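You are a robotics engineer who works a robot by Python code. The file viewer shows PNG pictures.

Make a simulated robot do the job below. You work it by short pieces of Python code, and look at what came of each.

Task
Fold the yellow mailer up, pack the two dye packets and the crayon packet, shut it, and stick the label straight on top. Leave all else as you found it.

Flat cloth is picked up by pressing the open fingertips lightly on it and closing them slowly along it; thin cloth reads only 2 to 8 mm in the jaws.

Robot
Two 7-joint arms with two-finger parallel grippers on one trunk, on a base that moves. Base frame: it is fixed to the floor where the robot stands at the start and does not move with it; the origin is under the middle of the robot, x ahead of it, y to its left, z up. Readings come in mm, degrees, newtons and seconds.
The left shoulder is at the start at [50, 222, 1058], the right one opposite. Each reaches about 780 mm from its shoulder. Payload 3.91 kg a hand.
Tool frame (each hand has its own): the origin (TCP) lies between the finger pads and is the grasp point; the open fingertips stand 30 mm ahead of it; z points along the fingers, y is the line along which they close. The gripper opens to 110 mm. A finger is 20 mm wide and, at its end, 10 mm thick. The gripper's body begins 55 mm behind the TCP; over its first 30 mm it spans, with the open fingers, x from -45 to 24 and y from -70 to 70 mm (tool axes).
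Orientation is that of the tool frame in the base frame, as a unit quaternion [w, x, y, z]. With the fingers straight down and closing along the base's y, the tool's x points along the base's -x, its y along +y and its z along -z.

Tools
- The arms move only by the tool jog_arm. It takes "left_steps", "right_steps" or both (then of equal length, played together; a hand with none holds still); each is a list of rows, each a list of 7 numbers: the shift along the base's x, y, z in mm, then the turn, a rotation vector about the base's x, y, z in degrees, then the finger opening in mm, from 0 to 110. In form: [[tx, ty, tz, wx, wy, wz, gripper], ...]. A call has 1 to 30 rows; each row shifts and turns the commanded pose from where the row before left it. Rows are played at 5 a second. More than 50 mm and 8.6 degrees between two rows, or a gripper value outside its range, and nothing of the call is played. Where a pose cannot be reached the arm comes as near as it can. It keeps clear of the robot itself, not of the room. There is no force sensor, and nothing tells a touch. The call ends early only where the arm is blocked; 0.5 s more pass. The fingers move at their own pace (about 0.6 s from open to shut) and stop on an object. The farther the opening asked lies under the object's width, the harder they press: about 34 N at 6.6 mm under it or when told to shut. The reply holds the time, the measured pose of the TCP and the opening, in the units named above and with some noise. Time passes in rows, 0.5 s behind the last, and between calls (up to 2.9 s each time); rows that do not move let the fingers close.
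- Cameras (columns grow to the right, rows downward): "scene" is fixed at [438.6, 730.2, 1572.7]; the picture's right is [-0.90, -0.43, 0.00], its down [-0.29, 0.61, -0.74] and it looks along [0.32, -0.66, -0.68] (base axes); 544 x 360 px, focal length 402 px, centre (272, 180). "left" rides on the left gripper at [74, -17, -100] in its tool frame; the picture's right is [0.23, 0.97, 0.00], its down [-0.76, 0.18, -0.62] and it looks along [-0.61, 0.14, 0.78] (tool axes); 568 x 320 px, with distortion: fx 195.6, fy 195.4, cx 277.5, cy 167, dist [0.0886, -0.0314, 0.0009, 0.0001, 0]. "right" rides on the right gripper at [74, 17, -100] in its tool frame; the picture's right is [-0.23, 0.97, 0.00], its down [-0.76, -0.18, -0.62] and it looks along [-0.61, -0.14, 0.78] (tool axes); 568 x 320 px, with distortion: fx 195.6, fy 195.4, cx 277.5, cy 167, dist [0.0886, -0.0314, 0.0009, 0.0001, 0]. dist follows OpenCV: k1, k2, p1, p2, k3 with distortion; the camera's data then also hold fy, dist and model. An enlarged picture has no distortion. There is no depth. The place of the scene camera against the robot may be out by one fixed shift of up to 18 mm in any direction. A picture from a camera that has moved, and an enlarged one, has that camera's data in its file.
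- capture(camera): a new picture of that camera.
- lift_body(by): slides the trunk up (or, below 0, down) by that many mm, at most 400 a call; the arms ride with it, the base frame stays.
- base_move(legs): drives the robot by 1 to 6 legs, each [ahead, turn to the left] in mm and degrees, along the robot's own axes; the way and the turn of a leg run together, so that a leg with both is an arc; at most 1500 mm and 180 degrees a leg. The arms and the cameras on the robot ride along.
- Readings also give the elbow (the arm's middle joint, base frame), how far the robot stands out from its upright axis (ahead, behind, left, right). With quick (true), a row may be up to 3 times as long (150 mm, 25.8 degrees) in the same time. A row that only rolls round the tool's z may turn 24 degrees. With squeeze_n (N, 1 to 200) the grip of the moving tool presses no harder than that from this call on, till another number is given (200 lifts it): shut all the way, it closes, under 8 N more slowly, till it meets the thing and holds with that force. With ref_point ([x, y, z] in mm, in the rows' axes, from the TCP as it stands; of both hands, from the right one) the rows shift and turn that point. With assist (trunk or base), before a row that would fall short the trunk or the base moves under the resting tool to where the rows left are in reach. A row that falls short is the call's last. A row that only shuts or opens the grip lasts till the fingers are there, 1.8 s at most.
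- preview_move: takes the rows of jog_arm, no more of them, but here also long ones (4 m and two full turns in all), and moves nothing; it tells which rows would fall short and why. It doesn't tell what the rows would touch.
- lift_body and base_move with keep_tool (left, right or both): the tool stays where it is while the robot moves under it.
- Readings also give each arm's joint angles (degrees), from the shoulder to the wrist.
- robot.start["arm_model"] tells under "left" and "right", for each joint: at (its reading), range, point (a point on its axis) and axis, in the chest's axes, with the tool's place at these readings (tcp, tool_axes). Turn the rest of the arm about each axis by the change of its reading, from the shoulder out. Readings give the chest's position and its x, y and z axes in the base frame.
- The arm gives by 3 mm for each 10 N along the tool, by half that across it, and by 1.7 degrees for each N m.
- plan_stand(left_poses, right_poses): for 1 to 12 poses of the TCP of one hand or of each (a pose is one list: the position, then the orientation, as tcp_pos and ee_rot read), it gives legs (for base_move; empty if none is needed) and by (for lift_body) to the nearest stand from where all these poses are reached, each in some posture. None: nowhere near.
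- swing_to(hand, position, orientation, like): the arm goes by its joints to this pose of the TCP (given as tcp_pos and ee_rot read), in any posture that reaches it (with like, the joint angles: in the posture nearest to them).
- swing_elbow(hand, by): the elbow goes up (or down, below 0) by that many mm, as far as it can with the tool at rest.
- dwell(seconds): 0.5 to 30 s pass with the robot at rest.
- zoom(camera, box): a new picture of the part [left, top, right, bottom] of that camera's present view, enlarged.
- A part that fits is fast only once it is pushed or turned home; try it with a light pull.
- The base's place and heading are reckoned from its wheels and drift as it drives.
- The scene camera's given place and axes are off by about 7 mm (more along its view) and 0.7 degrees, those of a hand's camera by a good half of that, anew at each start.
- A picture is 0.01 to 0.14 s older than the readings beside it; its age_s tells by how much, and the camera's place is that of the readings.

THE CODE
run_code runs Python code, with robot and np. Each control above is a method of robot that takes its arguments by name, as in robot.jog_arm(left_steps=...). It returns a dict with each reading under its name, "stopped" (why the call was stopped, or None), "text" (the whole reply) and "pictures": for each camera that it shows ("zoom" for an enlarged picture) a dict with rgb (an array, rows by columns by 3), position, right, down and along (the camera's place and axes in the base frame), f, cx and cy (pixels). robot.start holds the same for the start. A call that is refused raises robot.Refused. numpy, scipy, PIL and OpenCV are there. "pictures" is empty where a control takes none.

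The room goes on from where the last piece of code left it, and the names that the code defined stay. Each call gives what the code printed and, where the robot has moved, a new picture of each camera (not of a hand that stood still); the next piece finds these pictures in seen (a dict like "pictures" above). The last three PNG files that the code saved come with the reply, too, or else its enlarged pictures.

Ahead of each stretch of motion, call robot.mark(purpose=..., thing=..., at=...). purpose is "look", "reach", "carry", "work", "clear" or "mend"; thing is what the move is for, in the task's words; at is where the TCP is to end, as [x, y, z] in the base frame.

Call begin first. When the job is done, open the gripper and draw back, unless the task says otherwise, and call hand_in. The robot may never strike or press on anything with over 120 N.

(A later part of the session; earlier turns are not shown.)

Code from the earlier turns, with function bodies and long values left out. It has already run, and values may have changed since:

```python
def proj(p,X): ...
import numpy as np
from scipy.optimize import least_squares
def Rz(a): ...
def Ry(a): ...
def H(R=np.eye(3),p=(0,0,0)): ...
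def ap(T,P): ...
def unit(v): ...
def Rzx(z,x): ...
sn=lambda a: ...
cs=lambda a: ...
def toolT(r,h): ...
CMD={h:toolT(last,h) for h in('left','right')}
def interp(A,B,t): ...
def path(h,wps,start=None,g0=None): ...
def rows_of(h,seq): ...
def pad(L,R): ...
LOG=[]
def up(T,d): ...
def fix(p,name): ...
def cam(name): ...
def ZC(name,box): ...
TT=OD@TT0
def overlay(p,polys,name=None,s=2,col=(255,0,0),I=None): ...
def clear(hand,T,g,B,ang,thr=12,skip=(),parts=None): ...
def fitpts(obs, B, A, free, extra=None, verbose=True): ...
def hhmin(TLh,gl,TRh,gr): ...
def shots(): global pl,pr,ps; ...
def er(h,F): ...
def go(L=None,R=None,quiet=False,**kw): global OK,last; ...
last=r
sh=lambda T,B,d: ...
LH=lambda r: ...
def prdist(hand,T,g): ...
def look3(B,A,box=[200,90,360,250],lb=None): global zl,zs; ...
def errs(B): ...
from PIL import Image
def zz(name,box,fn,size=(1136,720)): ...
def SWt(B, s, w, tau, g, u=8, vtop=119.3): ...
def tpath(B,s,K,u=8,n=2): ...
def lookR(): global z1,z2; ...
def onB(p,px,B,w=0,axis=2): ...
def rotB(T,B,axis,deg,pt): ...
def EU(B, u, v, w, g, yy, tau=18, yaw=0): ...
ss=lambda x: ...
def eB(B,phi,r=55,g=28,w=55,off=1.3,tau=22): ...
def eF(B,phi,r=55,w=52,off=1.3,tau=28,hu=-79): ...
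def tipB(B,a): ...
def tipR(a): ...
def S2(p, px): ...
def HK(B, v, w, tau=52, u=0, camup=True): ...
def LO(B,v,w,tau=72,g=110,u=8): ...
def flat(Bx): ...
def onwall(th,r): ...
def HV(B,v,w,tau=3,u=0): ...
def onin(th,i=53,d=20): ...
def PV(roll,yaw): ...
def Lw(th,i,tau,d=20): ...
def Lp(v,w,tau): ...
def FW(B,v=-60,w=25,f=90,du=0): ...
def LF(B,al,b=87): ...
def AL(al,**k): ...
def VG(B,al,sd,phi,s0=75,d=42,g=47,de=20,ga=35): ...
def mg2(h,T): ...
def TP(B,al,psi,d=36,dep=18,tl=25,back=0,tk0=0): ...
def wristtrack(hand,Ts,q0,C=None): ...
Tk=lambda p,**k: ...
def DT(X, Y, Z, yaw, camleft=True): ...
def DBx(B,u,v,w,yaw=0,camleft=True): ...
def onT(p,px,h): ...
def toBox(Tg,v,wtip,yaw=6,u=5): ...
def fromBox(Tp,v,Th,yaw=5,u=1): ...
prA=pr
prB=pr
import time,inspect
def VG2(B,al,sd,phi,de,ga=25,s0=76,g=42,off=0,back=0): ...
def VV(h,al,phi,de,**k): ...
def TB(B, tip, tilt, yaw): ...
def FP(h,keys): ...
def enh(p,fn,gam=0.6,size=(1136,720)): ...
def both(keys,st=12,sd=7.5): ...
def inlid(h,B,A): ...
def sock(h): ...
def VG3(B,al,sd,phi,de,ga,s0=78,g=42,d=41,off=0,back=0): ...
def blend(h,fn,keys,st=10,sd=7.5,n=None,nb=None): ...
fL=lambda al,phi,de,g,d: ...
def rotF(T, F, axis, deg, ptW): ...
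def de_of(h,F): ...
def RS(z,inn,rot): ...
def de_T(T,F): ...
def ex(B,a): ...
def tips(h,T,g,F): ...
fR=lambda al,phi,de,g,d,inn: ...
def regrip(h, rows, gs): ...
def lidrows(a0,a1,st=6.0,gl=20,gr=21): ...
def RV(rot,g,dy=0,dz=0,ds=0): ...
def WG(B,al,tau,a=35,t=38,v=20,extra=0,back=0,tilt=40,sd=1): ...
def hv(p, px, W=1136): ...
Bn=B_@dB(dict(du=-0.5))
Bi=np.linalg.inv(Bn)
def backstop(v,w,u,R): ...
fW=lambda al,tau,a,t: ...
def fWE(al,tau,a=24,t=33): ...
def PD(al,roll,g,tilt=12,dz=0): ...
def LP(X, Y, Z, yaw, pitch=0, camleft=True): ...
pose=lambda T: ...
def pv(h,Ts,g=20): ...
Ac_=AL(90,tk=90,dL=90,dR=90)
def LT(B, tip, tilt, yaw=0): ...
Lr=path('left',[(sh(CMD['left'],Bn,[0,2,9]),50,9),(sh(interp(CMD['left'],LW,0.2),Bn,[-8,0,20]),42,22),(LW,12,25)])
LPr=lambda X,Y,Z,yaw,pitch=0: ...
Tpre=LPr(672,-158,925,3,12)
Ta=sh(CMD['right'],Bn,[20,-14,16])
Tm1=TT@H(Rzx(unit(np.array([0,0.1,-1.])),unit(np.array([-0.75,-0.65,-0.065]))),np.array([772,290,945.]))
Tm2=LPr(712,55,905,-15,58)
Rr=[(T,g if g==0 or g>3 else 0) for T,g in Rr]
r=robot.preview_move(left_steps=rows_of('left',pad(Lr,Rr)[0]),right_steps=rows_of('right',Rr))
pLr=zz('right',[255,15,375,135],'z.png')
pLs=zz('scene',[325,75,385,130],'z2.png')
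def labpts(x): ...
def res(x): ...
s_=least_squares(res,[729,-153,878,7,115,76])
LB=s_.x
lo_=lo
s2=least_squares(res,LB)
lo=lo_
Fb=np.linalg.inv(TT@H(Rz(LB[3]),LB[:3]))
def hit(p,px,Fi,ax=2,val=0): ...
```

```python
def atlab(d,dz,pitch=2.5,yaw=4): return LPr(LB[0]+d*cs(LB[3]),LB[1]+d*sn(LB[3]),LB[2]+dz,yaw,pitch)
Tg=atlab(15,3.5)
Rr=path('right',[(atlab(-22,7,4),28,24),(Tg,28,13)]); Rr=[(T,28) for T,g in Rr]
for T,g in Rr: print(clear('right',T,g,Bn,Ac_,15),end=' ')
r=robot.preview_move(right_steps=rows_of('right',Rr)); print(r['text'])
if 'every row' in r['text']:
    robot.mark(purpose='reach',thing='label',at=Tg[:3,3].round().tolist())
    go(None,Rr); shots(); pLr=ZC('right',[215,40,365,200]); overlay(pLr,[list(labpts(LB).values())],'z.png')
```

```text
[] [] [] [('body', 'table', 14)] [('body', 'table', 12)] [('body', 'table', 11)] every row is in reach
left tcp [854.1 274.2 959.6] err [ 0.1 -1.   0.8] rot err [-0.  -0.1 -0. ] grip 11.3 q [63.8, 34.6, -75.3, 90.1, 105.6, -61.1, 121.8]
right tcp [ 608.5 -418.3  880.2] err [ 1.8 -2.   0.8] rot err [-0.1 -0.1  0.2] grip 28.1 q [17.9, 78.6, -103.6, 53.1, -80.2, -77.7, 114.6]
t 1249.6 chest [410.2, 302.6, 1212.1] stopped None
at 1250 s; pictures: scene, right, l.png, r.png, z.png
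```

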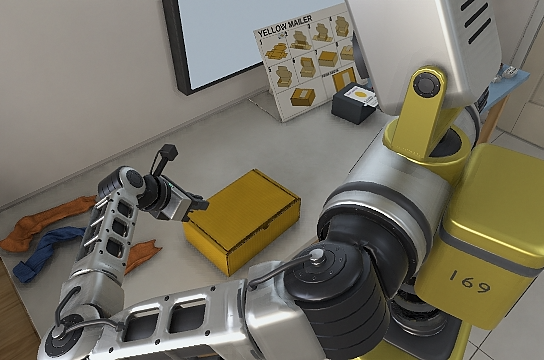

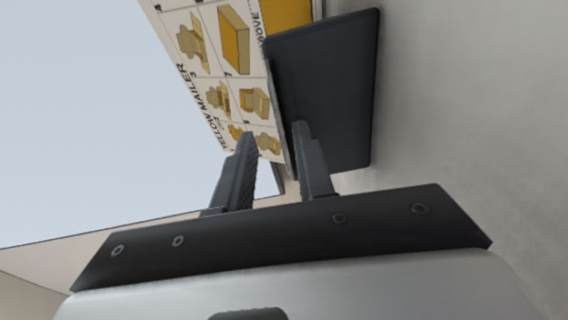

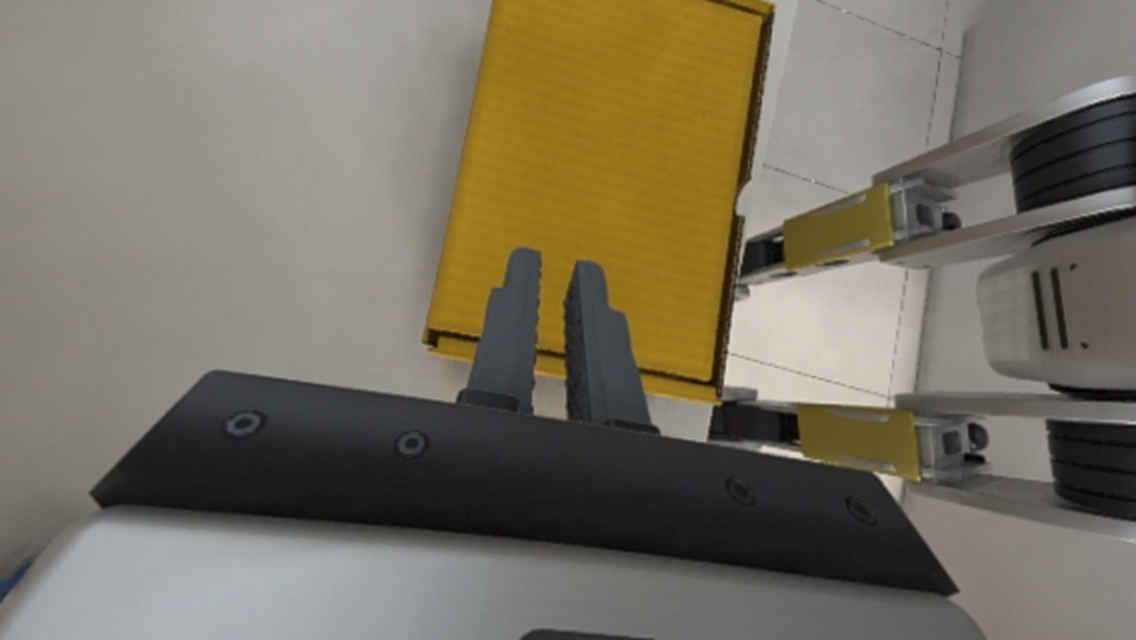

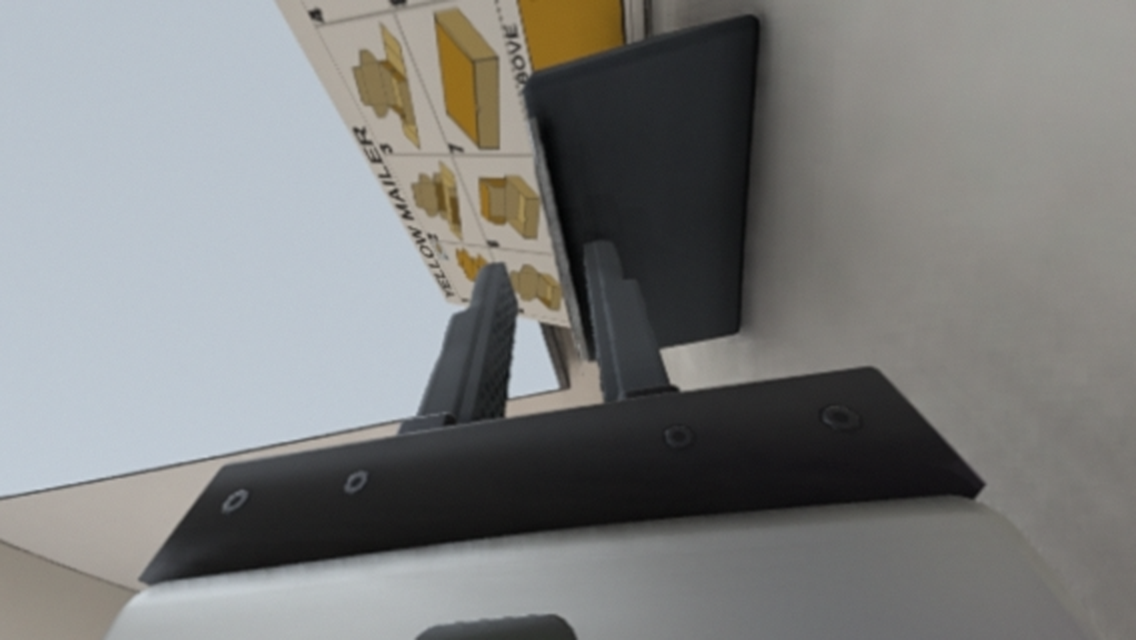

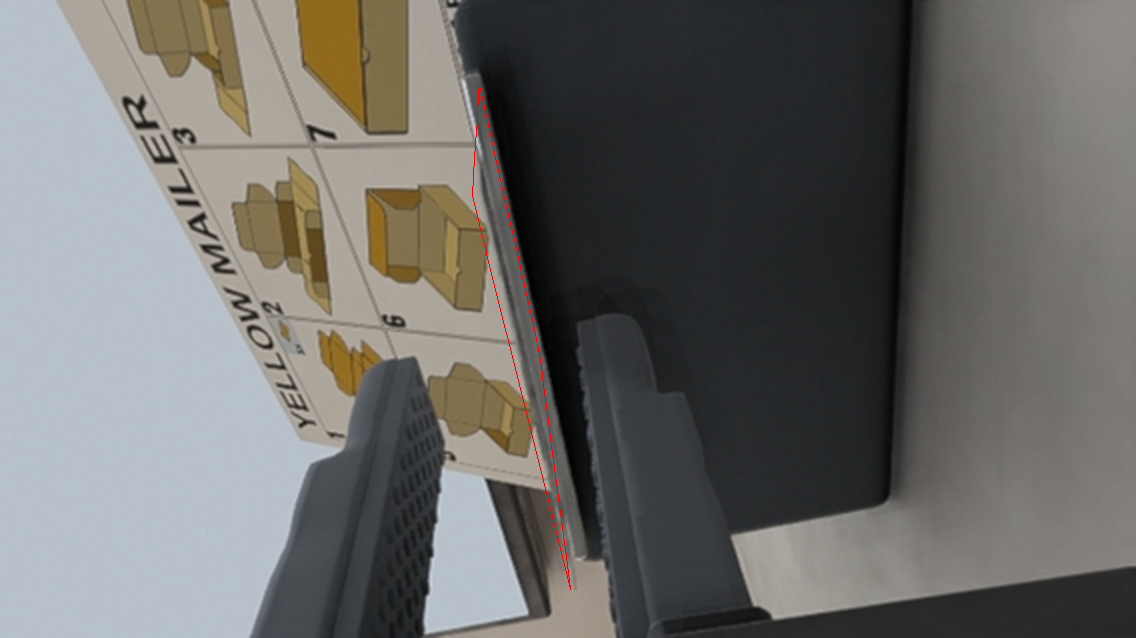

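```python
Rr=[(Tg,g) for g in(19,11,4,0,0)]
robot.mark(purpose='reach',thing='label',at=Tg[:3,3].round().tolist())
go(None,Rr,quiet=True,squeeze_n=25); print(er('right',TT)); Tgm=toolT(last,'right')
Rr=[(atlab(*k),0) for k in((12,6),(4,12),(-12,24),(-35,42))]
robot.mark(purpose='carry',thing='label',at=Rr[-1][0][:3,3].round().tolist())
go(None,Rr); shots()
LIN={k:ap(np.linalg.inv(Tgm),v) for k,v in labpts(LB).items()}; LIN={k:np.array([v[0],0,v[2]]) for k,v in LIN.items()}; print({k:v.round(1) for k,v in LIN.items()})
pLr=ZC('right',[215,20,365,200]); overlay(pLr,[ap(toolT(last,'right'),list(LIN.values()))],'z.png')
```

```text
(array([ 2.5, -1. ,  0.8]), array([-0. , -0.1,  0.2]), 0.0)
left tcp [854.2 274.1 959.5] err [ 0.2 -1.1  0.7] rot err [-0.  -0.1 -0. ] grip 11.3 q [63.8, 34.6, -75.3, 90.1, 105.6, -61.1, 121.7]
right tcp [ 557.6 -402.8  919.2] err [-0.7  1.2  1.3] rot err [-0.3 -0.1  0.1] grip 0.0 q [13.6, 88.8, -105.2, 66.9, -79.4, -84.9, 111.8]
t 1253.0 chest [410.4, 302.5, 1212.0] stopped None
{'nl': array([-37.7,   0. ,  10.2]), 'nr': array([37.7,  0. , 15.3]), 'fr': array([ 30. ,   0. , 129.6]), 'fl': array([-45.4,   0. , 124.5])}
at 1253 s; pictures: scene, right, l.png, r.png, z.png
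```

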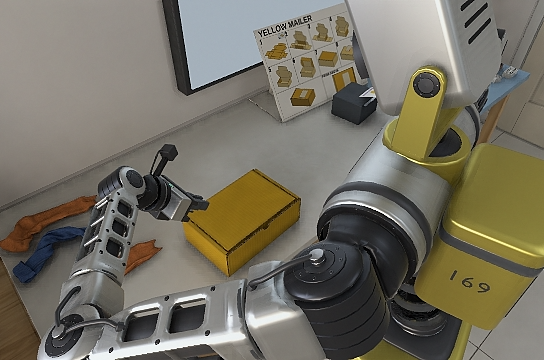

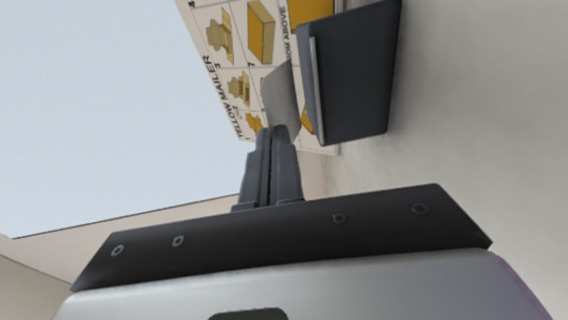

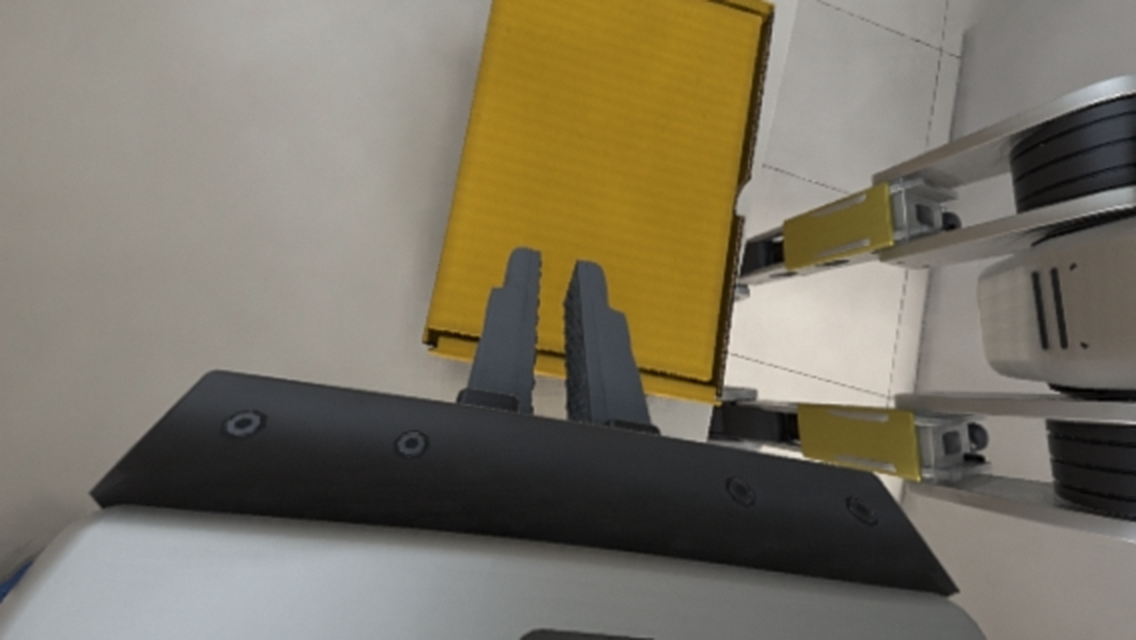

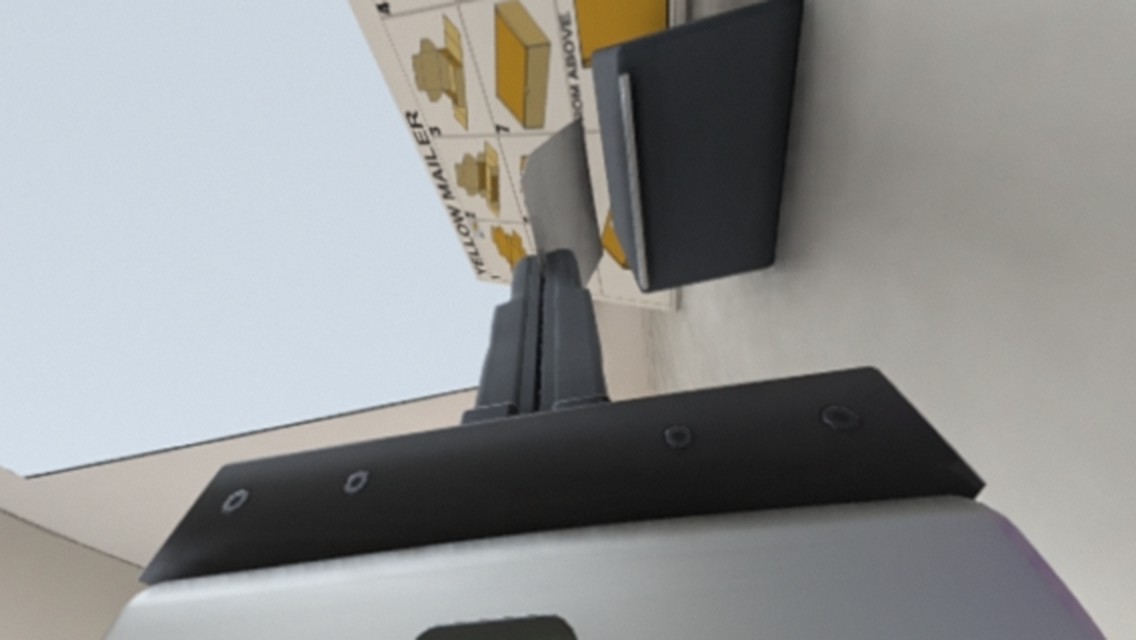

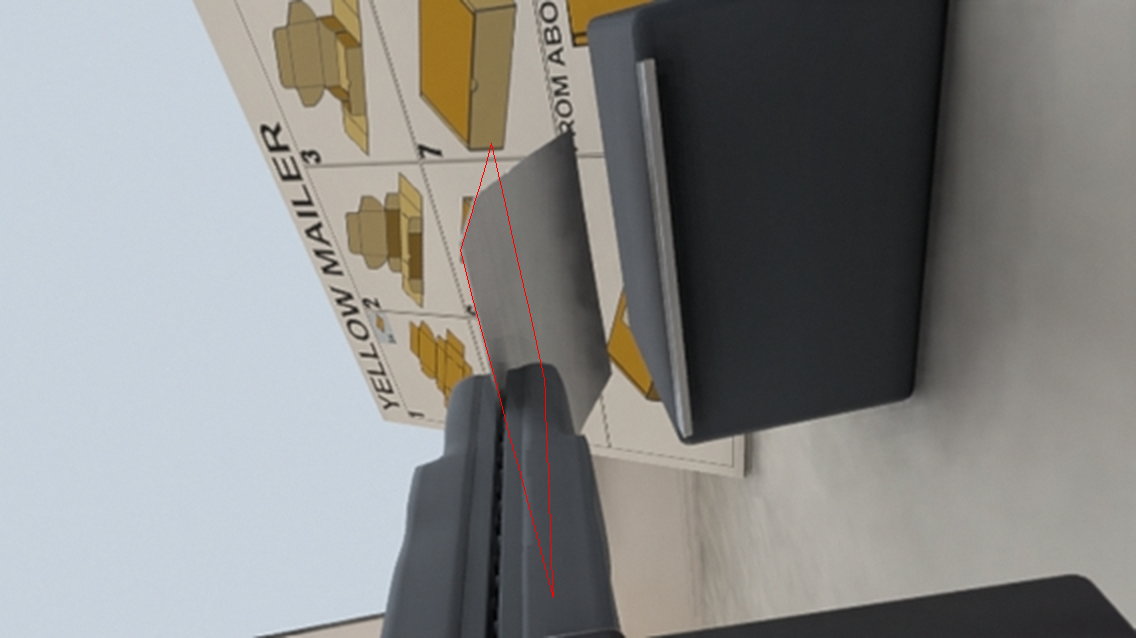

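```python
TRm=toolT(last,'right')
for px,xx in(((571,130),30.5),((612,373),-45)): print(onB(pLr,np.array(px)/2,TRm,xx,0).round(1))
pA=zz('left',[195,0,405,215],'z.png'); pS=zz('scene',[175,155,315,285],'z2.png'); print(pA['rgb'].shape)
```

```text
[ 30.5  22.9 118.9]
[-45.   23.2 118.3]
(319, 568, 3)
at 1253 s; pictures: z.png, z2.png
```

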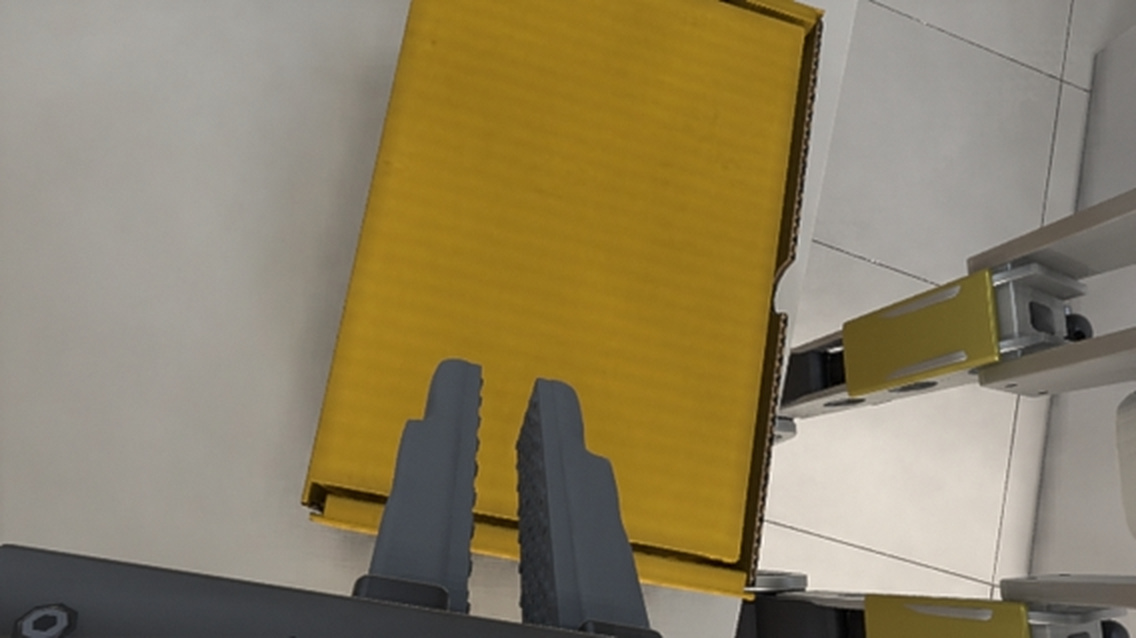

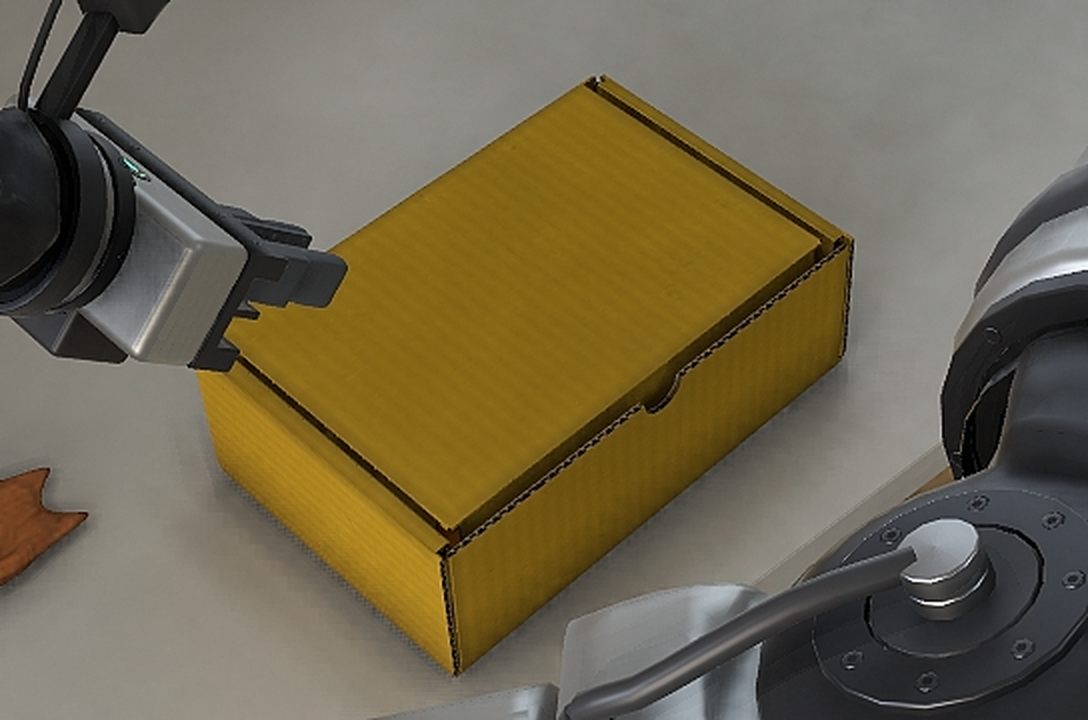

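```python
for n,px in dict(bl=(308,482),fl=(739,561),fr=(803,28),b=(411,0),wFL=(752,598),wFR=(823,10),wBL=(309,517)).items(): print(n,onB(pA,np.array(px)/2,Bn,80).round(1))
for n,px in dict(br=(585,83),fr=(819,240),fl=(449,530)).items(): print('s',n,onB(pS,np.array(px)/2,Bn,80).round(1))
ob=[(pA,(308,482),'lid',(154.2,108.5)),(pA,(739,561),'lid',(306,108.5)),(pA,(803,28),'lid',(306,-108.5)),(pA,(752,598),'oL',(-78,198)),(pA,(823,10),'oR',(-78,-198)),
(pS,(585,83),'lid',(154.2,-108.5)),(pS,(819,240),'lid',(306,-108.5)),(pS,(449,530),'lid',(306,108.5)),(pS,(456,677),'base',(-78,118.5)),(pS,(853,240),'oR',(-78,-198)),(pS,(842,360),'base',(-78,-118.5))]
Az,Bz=fitpts(ob,Bn,Ac_,['du','dv','db','dw','lid','B']); print(Az['lid']+Az['B']-90)
print([round(ap(Bi@toolT(r,'left'),(-10,-25,30))[2],1) for r in LOG[-8:] if abs(r['left_gripper_width']-49.4)<1])
```

```text
bl [ 80.1 108.3  80. ]
fl [-68.9 108.3  80. ]
fr [ -68.8 -104.1   80. ]
b [ 79.9 -65.9  80. ]
wFL [-75.4 120.2  80. ]
wFR [ -76.4 -114.8   80. ]
wBL [ 77.6 119.1  80. ]
s br [  75.8 -106.6   80. ]
s fr [ -71.7 -104.7   80. ]
s fl [-72.  110.2  80. ]
{'du': -0.1, 'dv': -0.1, 'db': -0.3, 'dw': -3.4, 'lid': 91.0, 'B': 87.9} res [-2.  0. -2.  2.  2. -0.  2. -9.  1.  5. -3.  3.  5.  1.  0.  0.  1. -2. -5. -1.  1. -2.]
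88.9
[np.float64(78.0)]
at 1253 s; pictures: none, as the robot has not moved
```

```python
nm=(LIN['nl']+LIN['nr'])/2; fm=(LIN['fl']+LIN['fr'])/2; ex_=unit(fm-nm); ez_=np.array([0,-1.,0]); LabT=H(np.stack([ex_,np.cross(ez_,ex_),ez_],1),nm)
def LH(u,v,w,pitch,yaw=0):   # (u,v,w): the point of the label's axis at the fingertips
    return Bn@H(Rz(yaw)@Ry(pitch),(u,v,w))@H(np.eye(3),(-17.3,0,0))@np.linalg.inv(LabT)
Th=LH(-33,0.5,117,0,-0.2); print((Bi@Th).round(2))
Tmid=up(interp(CMD['right'],Th,0.5),12); Tmid=sh(Tmid,TT,[40,0,0])
Rr=path('right',[(up(interp(CMD['right'],Tmid,0.12),3),0,25),(Tmid,0,46),(sh(Th,Bn,[0,-25,3]),0,44),(Th,0,14)])
print(len(Rr),min(prdist('right',T,g) for T,g in Rr),min(round(hhmin(CMD['left'],12,T,g)) for T,g in Rr),[clear('right',T,g,Bn,Ac_,20) for T,g in Rr[-4:]])
r=robot.preview_move(right_steps=rows_of('right',Rr)); print(r['text'])
wristtrack('right',[T for T,g in Rr[::3]],last['right_joint angles'])
```

```text
[[ -0.1   0.    1.  -63. ]
 [ -1.    0.   -0.1   1.5]
 [  0.   -1.    0.  117. ]
 [  0.    0.    0.    1. ]]
18 39 84 [[], [], [], []]
every row is in reach
18 [40, 91, -129, 73, -80, -84, 108] 23 [43, 96, -123, 97, -81, -79, 86] 28 [24, 91, -101, 116, -72, -83, 63] 17 [32, 75, -106, 126, -66, -93, 39] 7 [32, 49, -106, 126, -64, -108, 18] 0 [29, 22, -102, 113, -63, -115, 5]
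at 1253 s; pictures: scene
```

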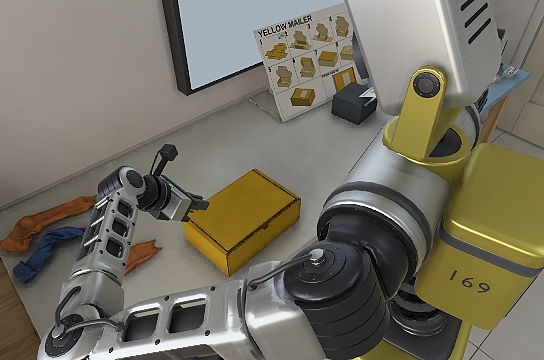

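```python
robot.mark(purpose='carry',thing='label',at=Th[:3,3].round().tolist())
go(None,Rr); shots(); print(er('right',Bn))
pA=zz('left',[195,0,405,215],'z.png'); pS=zz('scene',[175,155,315,285],'z2.png'); pR=zz('right',[215,20,365,200],'z3.png')
```

```text
left tcp [854.2 274.4 959.5] err [ 0.2 -0.8  0.7] rot err [-0.  -0.1 -0. ] grip 11.3 q [63.6, 34.5, -75.4, 89.9, 105.5, -61.0, 121.5]
right tcp [734.  204.4 919.5] err [ 0.6  0.5 -0.1] rot err [ 0.1 -0.   0.1] grip 0.0 q [13.4, 18.3, -84.5, 107.6, -75.0, -99.8, -0.6]
t 1257.0 chest [408.8, 302.6, 1216.7] stopped None
(array([ 0.4,  0.7, -0.1]), array([0.1, 0. , 0.1]), 0.0)
at 1257 s; pictures: scene, right, z.png, z2.png, z3.png
```

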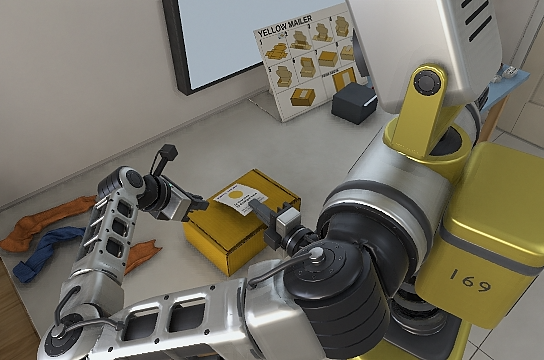

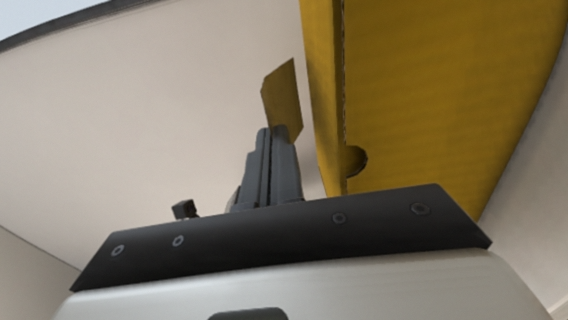

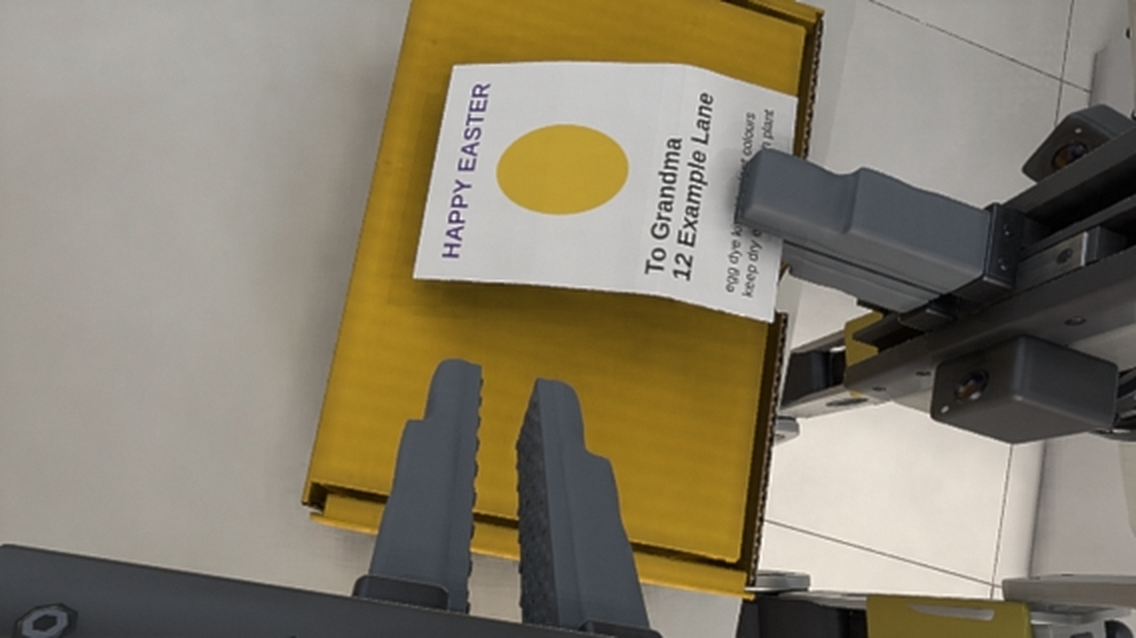

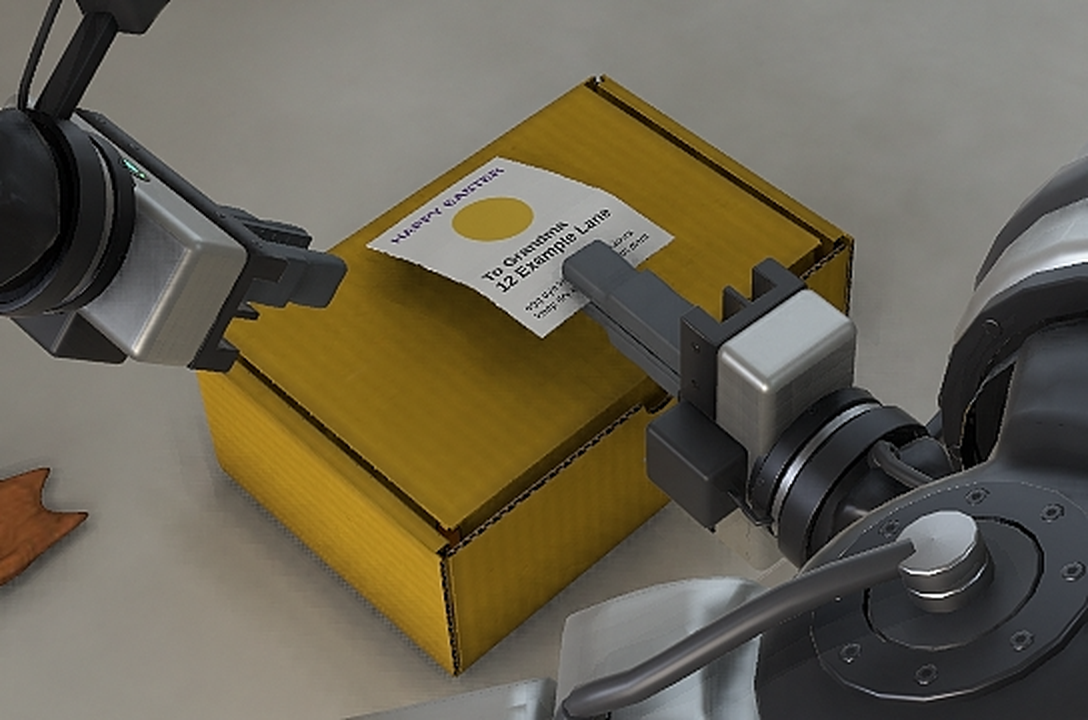

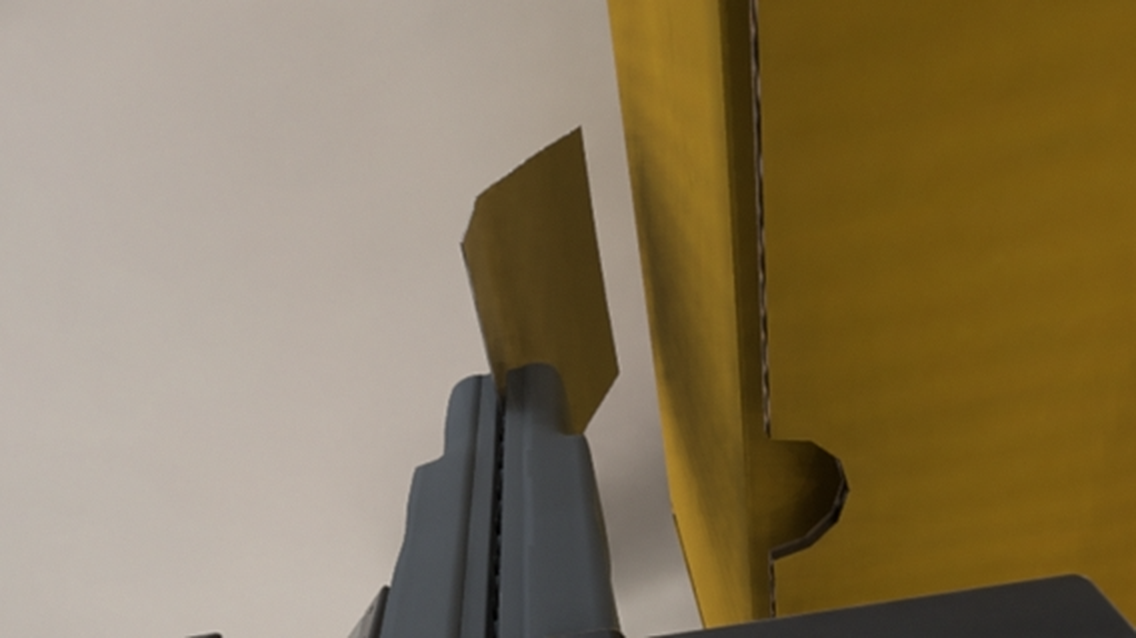

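```python
def triB(obs):
    s_=least_squares(lambda X:np.concatenate([proj(p,X)*2-np.array(px) for p,px in obs]),ap(Bn,(0,0,100))); return ap(Bi,s_.x).round(1),np.abs(s_.fun).max().round(1)
C_={'fr':[(pA,(453,65)),(pS,(497,156)),(pR,(581,126))],'fl':[(pA,(413,278)),(pS,(366,246)),(pR,(619,373))],'nl':[(pA,(773,322)),(pS,(541,338))],'nr':[(pA,(798,98)),(pS,(673,237)),(pR,(461,243))],'br':[(pA,(694,64)),(pS,(600,188)),(pR,(477,198))]}
for k,o in C_.items(): print(k,triB(o),triB(o[:2]))
print('lid',triB([(pA,(739,561)),(pS,(449,530))]),triB([(pA,(803,28)),(pS,(819,240))]))
for k,w in(('fr',89),('fl',89),('nl',113.5),('nr',113.5)): print(k,onB(pA,np.array(C_[k][0][1])/2,Bn,w).round(1))
for n,px in dict(bl=(308,482),fl=(739,561),fr=(803,28),b=(411,0)).items(): print(n,onB(pA,np.array(px)/2,Bn,76.5).round(1))
print('R cam: lid front edge',[onB(pR,np.array(px)/2,Bn,-70,0).round(1) for px in((722,10),(744,600))],'wall top',[onB(pR,np.array(px)/2,Bn,-78.5,0).round(1) for px in((757,10),(774,600))],'back edge',[onB(pR,np.array(px)/2,Bn,80,0).round(1) for px in((610,10),(672,510))])
```

```text
fr (array([ 60.4, -37.3,  90.4]), np.float64(0.8)) (array([ 60.4, -37.3,  90.1]), np.float64(0.2))
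fl (array([59.7, 38.9, 90.5]), np.float64(1.3)) (array([59.6, 39. , 90.2]), np.float64(0.2))
nl (array([-50. ,  38.1, 115.4]), np.float64(1.1)) (array([-50. ,  38.1, 115.4]), np.float64(1.1))
nr (array([-49.1, -38.2, 115.7]), np.float64(1.8)) (array([-49.2, -37.3, 115.9]), np.float64(0.6))
br (array([-11. , -37.4, 116.4]), np.float64(8.4)) (array([-11.2, -32.4, 121.6]), np.float64(0.2))
lid (array([-70.4, 108.6,  77.4]), np.float64(0.9)) (array([ -70.3, -106.4,   77.9]), np.float64(0.2))
fr [ 60.5 -38.2  89. ]
fl [59.7 38.4 89. ]
nl [-51.2  36.8 113.5]
nr [-50.6 -39.9 113.5]
bl [ 80.6 108.2  76.5]
fl [-71.1 108.2  76.5]
fr [ -71.  -108.1   76.5]
b [ 80.4 -69.2  76.5]
R cam: lid front edge [array([-70. , -60.9,  77.5]), array([-70. ,  28.1,  79.2])] wall top [array([-78.5, -60.5,  75.8]), array([-78.5,  21.1,  76. ])] back edge [array([ 80. , -61.9,  76.9]), array([ 80. , 113.4,  77.4])]
at 1257 s; pictures: none, as the robot has not moved
```

```python
def layk(s):
    p=16*s; w=104-13.7*s; h1=w-21*sn(p)-79.3; u=62-np.sqrt(75.9**2-h1**2)-21*cs(p); return u,w,p
print([np.round(layk(s),1) for s in(0,.5,1)]); du0=-31-layk(0)[0]
Ks=[(-31,110,0),(-31,104.5,0)]+[(layk(s)[0]+du0*(1-s),)+layk(s)[1:] for s in(0.15,0.36,0.58,0.8,1)]
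Rr=[(LH(u,0.9,w,p,-0.7),0) for u,w,p in Ks]
print([clear('right',T,g,Bn,Ac_,6) for T,g in Rr[-3:]])
r=robot.preview_move(right_steps=rows_of('right',Rr)); print(r['text'])
if 'every row' in r['text']:
    robot.mark(purpose='carry',thing='label',at=Rr[-1][0][:3,3].round().tolist())
    go(None,Rr); print(er('right',Bn))
    pA=zz('left',[195,0,405,215],'z.png'); pS=zz('scene',[175,155,315,285],'z2.png'); pR=zz('right',[215,20,365,200],'z3.png')
```

```text
[array([-30.8, 104. ,   0. ]), array([-33.2,  97.2,   8. ]), array([-33.9,  90.3,  16. ])]
[[], [('f+', 'lid', 5)], [('f+', 'lid', 2)]]
every row is in reach
left tcp [854.2 274.2 959.6] err [ 0.2 -1.   0.8] rot err [-0.  -0.1 -0. ] grip 11.3 q [63.6, 34.5, -75.4, 89.9, 105.5, -61.0, 121.5]
right tcp [734.9 202.5 902.1] err [ 1.  -1.9  0.9] rot err [ 0.1 -0.1  0.3] grip 0.0 q [11.3, 17.8, -79.1, 113.6, -60.4, -98.7, -6.8]
t 1258.7 chest [408.7, 302.3, 1216.6] stopped None
(array([ 1.6, -1.5,  0.9]), array([ 0.1, -0.1,  0.3]), 0.0)
at 1259 s; pictures: scene, right, z.png, z2.png, z3.png
```

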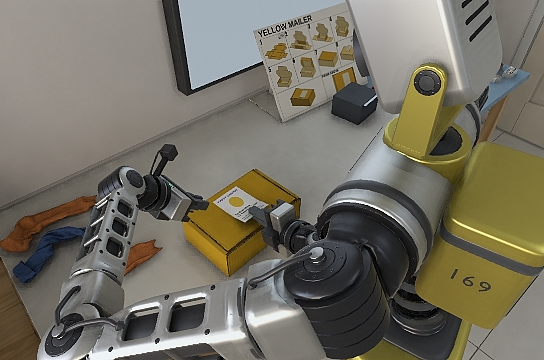

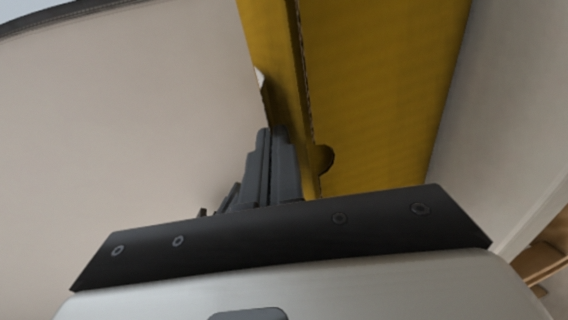

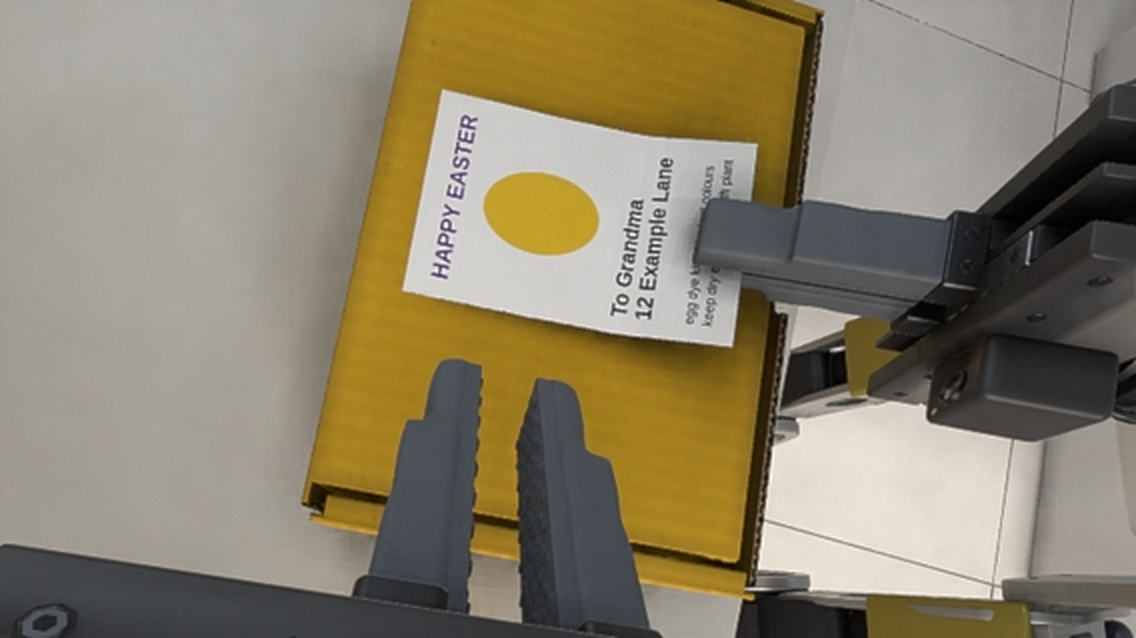

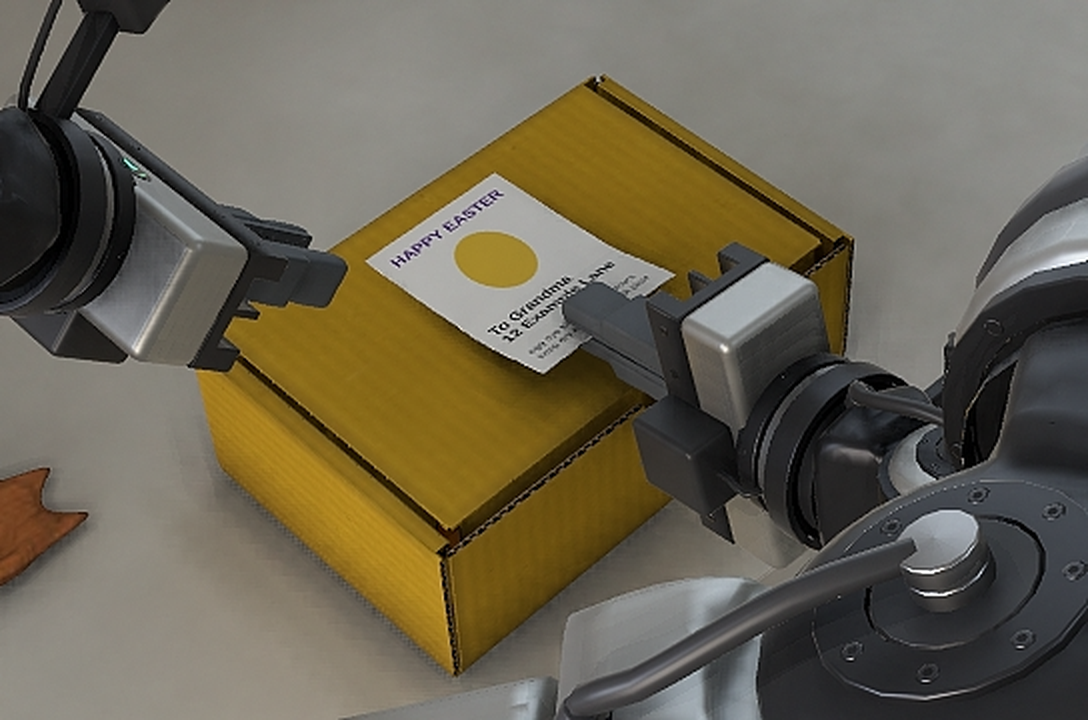

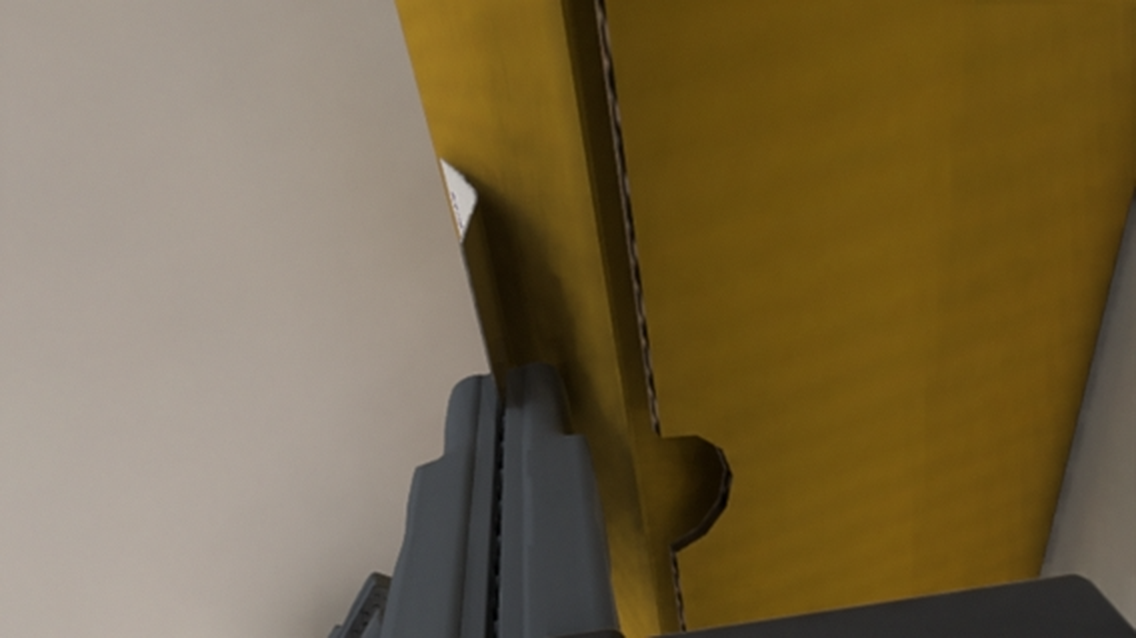

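```python
for k,px,w in(('fr',(443,89),76.8),('fl',(403,291),76.8),('nr',(757,144),93),('nl',(732,347),93)): print(k,onB(pA,np.array(px)/2,Bn,w).round(1))
def LPR(u,v,w,tilt=45):   # (u,v,w): the lower edge of the fingertips
    return LT(Bn,np.array([u,v,w])+10*np.array([0,-sn(tilt),cs(tilt)]),tilt)
Lr=path('left',[(LPR(42,10,95),12,32),(LPR(42,0,83),12,14),(LPR(42,0,76),12,3.6)])
print(len(Lr),min(round(hhmin(T,g,CMD['right'],0)) for T,g in Lr),clear('left',Lr[-1][0],12,Bn,Ac_,15))
r=robot.preview_move(left_steps=rows_of('left',Lr)); print(r['text'])
```

```text
fr [ 63.2 -38.8  76.8]
fl [63.  38.  76.8]
nr [-49.3 -38.3  93. ]
nl [-49.6  37.9  93. ]
7 52 [('f+', 'lid', 0), ('f-', 'lid', 0)]
every row is in reach
at 1259 s; pictures: scene
```

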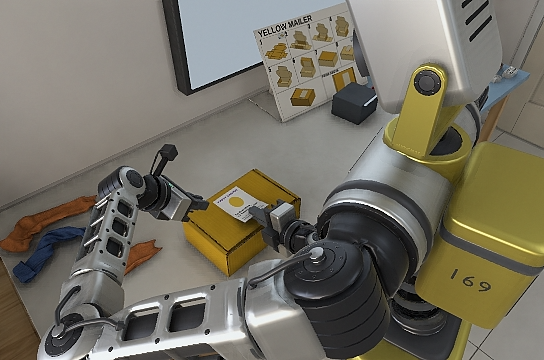

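```python
Lr=path('left',[(LPR(44,10,95),0,32),(LPR(44,0,83),0,14),(LPR(44,0,76),0,3.6)]); Lr=[(T,0) for T,g in Lr]
robot.mark(purpose='work',thing='label',at=Lr[-1][0][:3,3].round().tolist())
go(Lr,None,quiet=True); print(er('left',Bn))
T0=CMD['right']
Rr=[(sh(T0,Bn,[0,0,1.5]),6),(sh(T0,Bn,[-8,0,2]),6),(sh(T0,Bn,[-20,0,2.5]),6),(sh(T0,Bn,[-34,-4,5]),6)]
r=robot.preview_move(right_steps=rows_of('right',Rr)); print(r['text'])
if 'every row' in r['text']:
    robot.mark(purpose='clear',thing='label',at=Rr[-1][0][:3,3].round().tolist())
    go(None,Rr); print(er('left',Bn),er('right',Bn))
pA=zz('left',[150,0,450,215],'z.png'); pS=zz('scene',[175,155,315,285],'z2.png'); pR=zz('right',[215,20,365,200],'z3.png')
```

```text
(array([-0.6, -0.4,  2.7]), array([-0.2, -0.1, -0.1]), 0.0)
right hand would fall short: row 3 (row 3: the arm would meet the robot's body; short by 11.0 mm and 0.0 degrees; no clear posture reaches the last pose from here; it does with the base -100.0 mm ahead and 0.0 to the left; it does with the tool turned by [6.0, 14.0, 0.0] degrees about the base axes; with assist the robot looks for a place from which the rows are in reach)
at 1260 s; pictures: scene, left, z.png, z2.png, z3.png
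```

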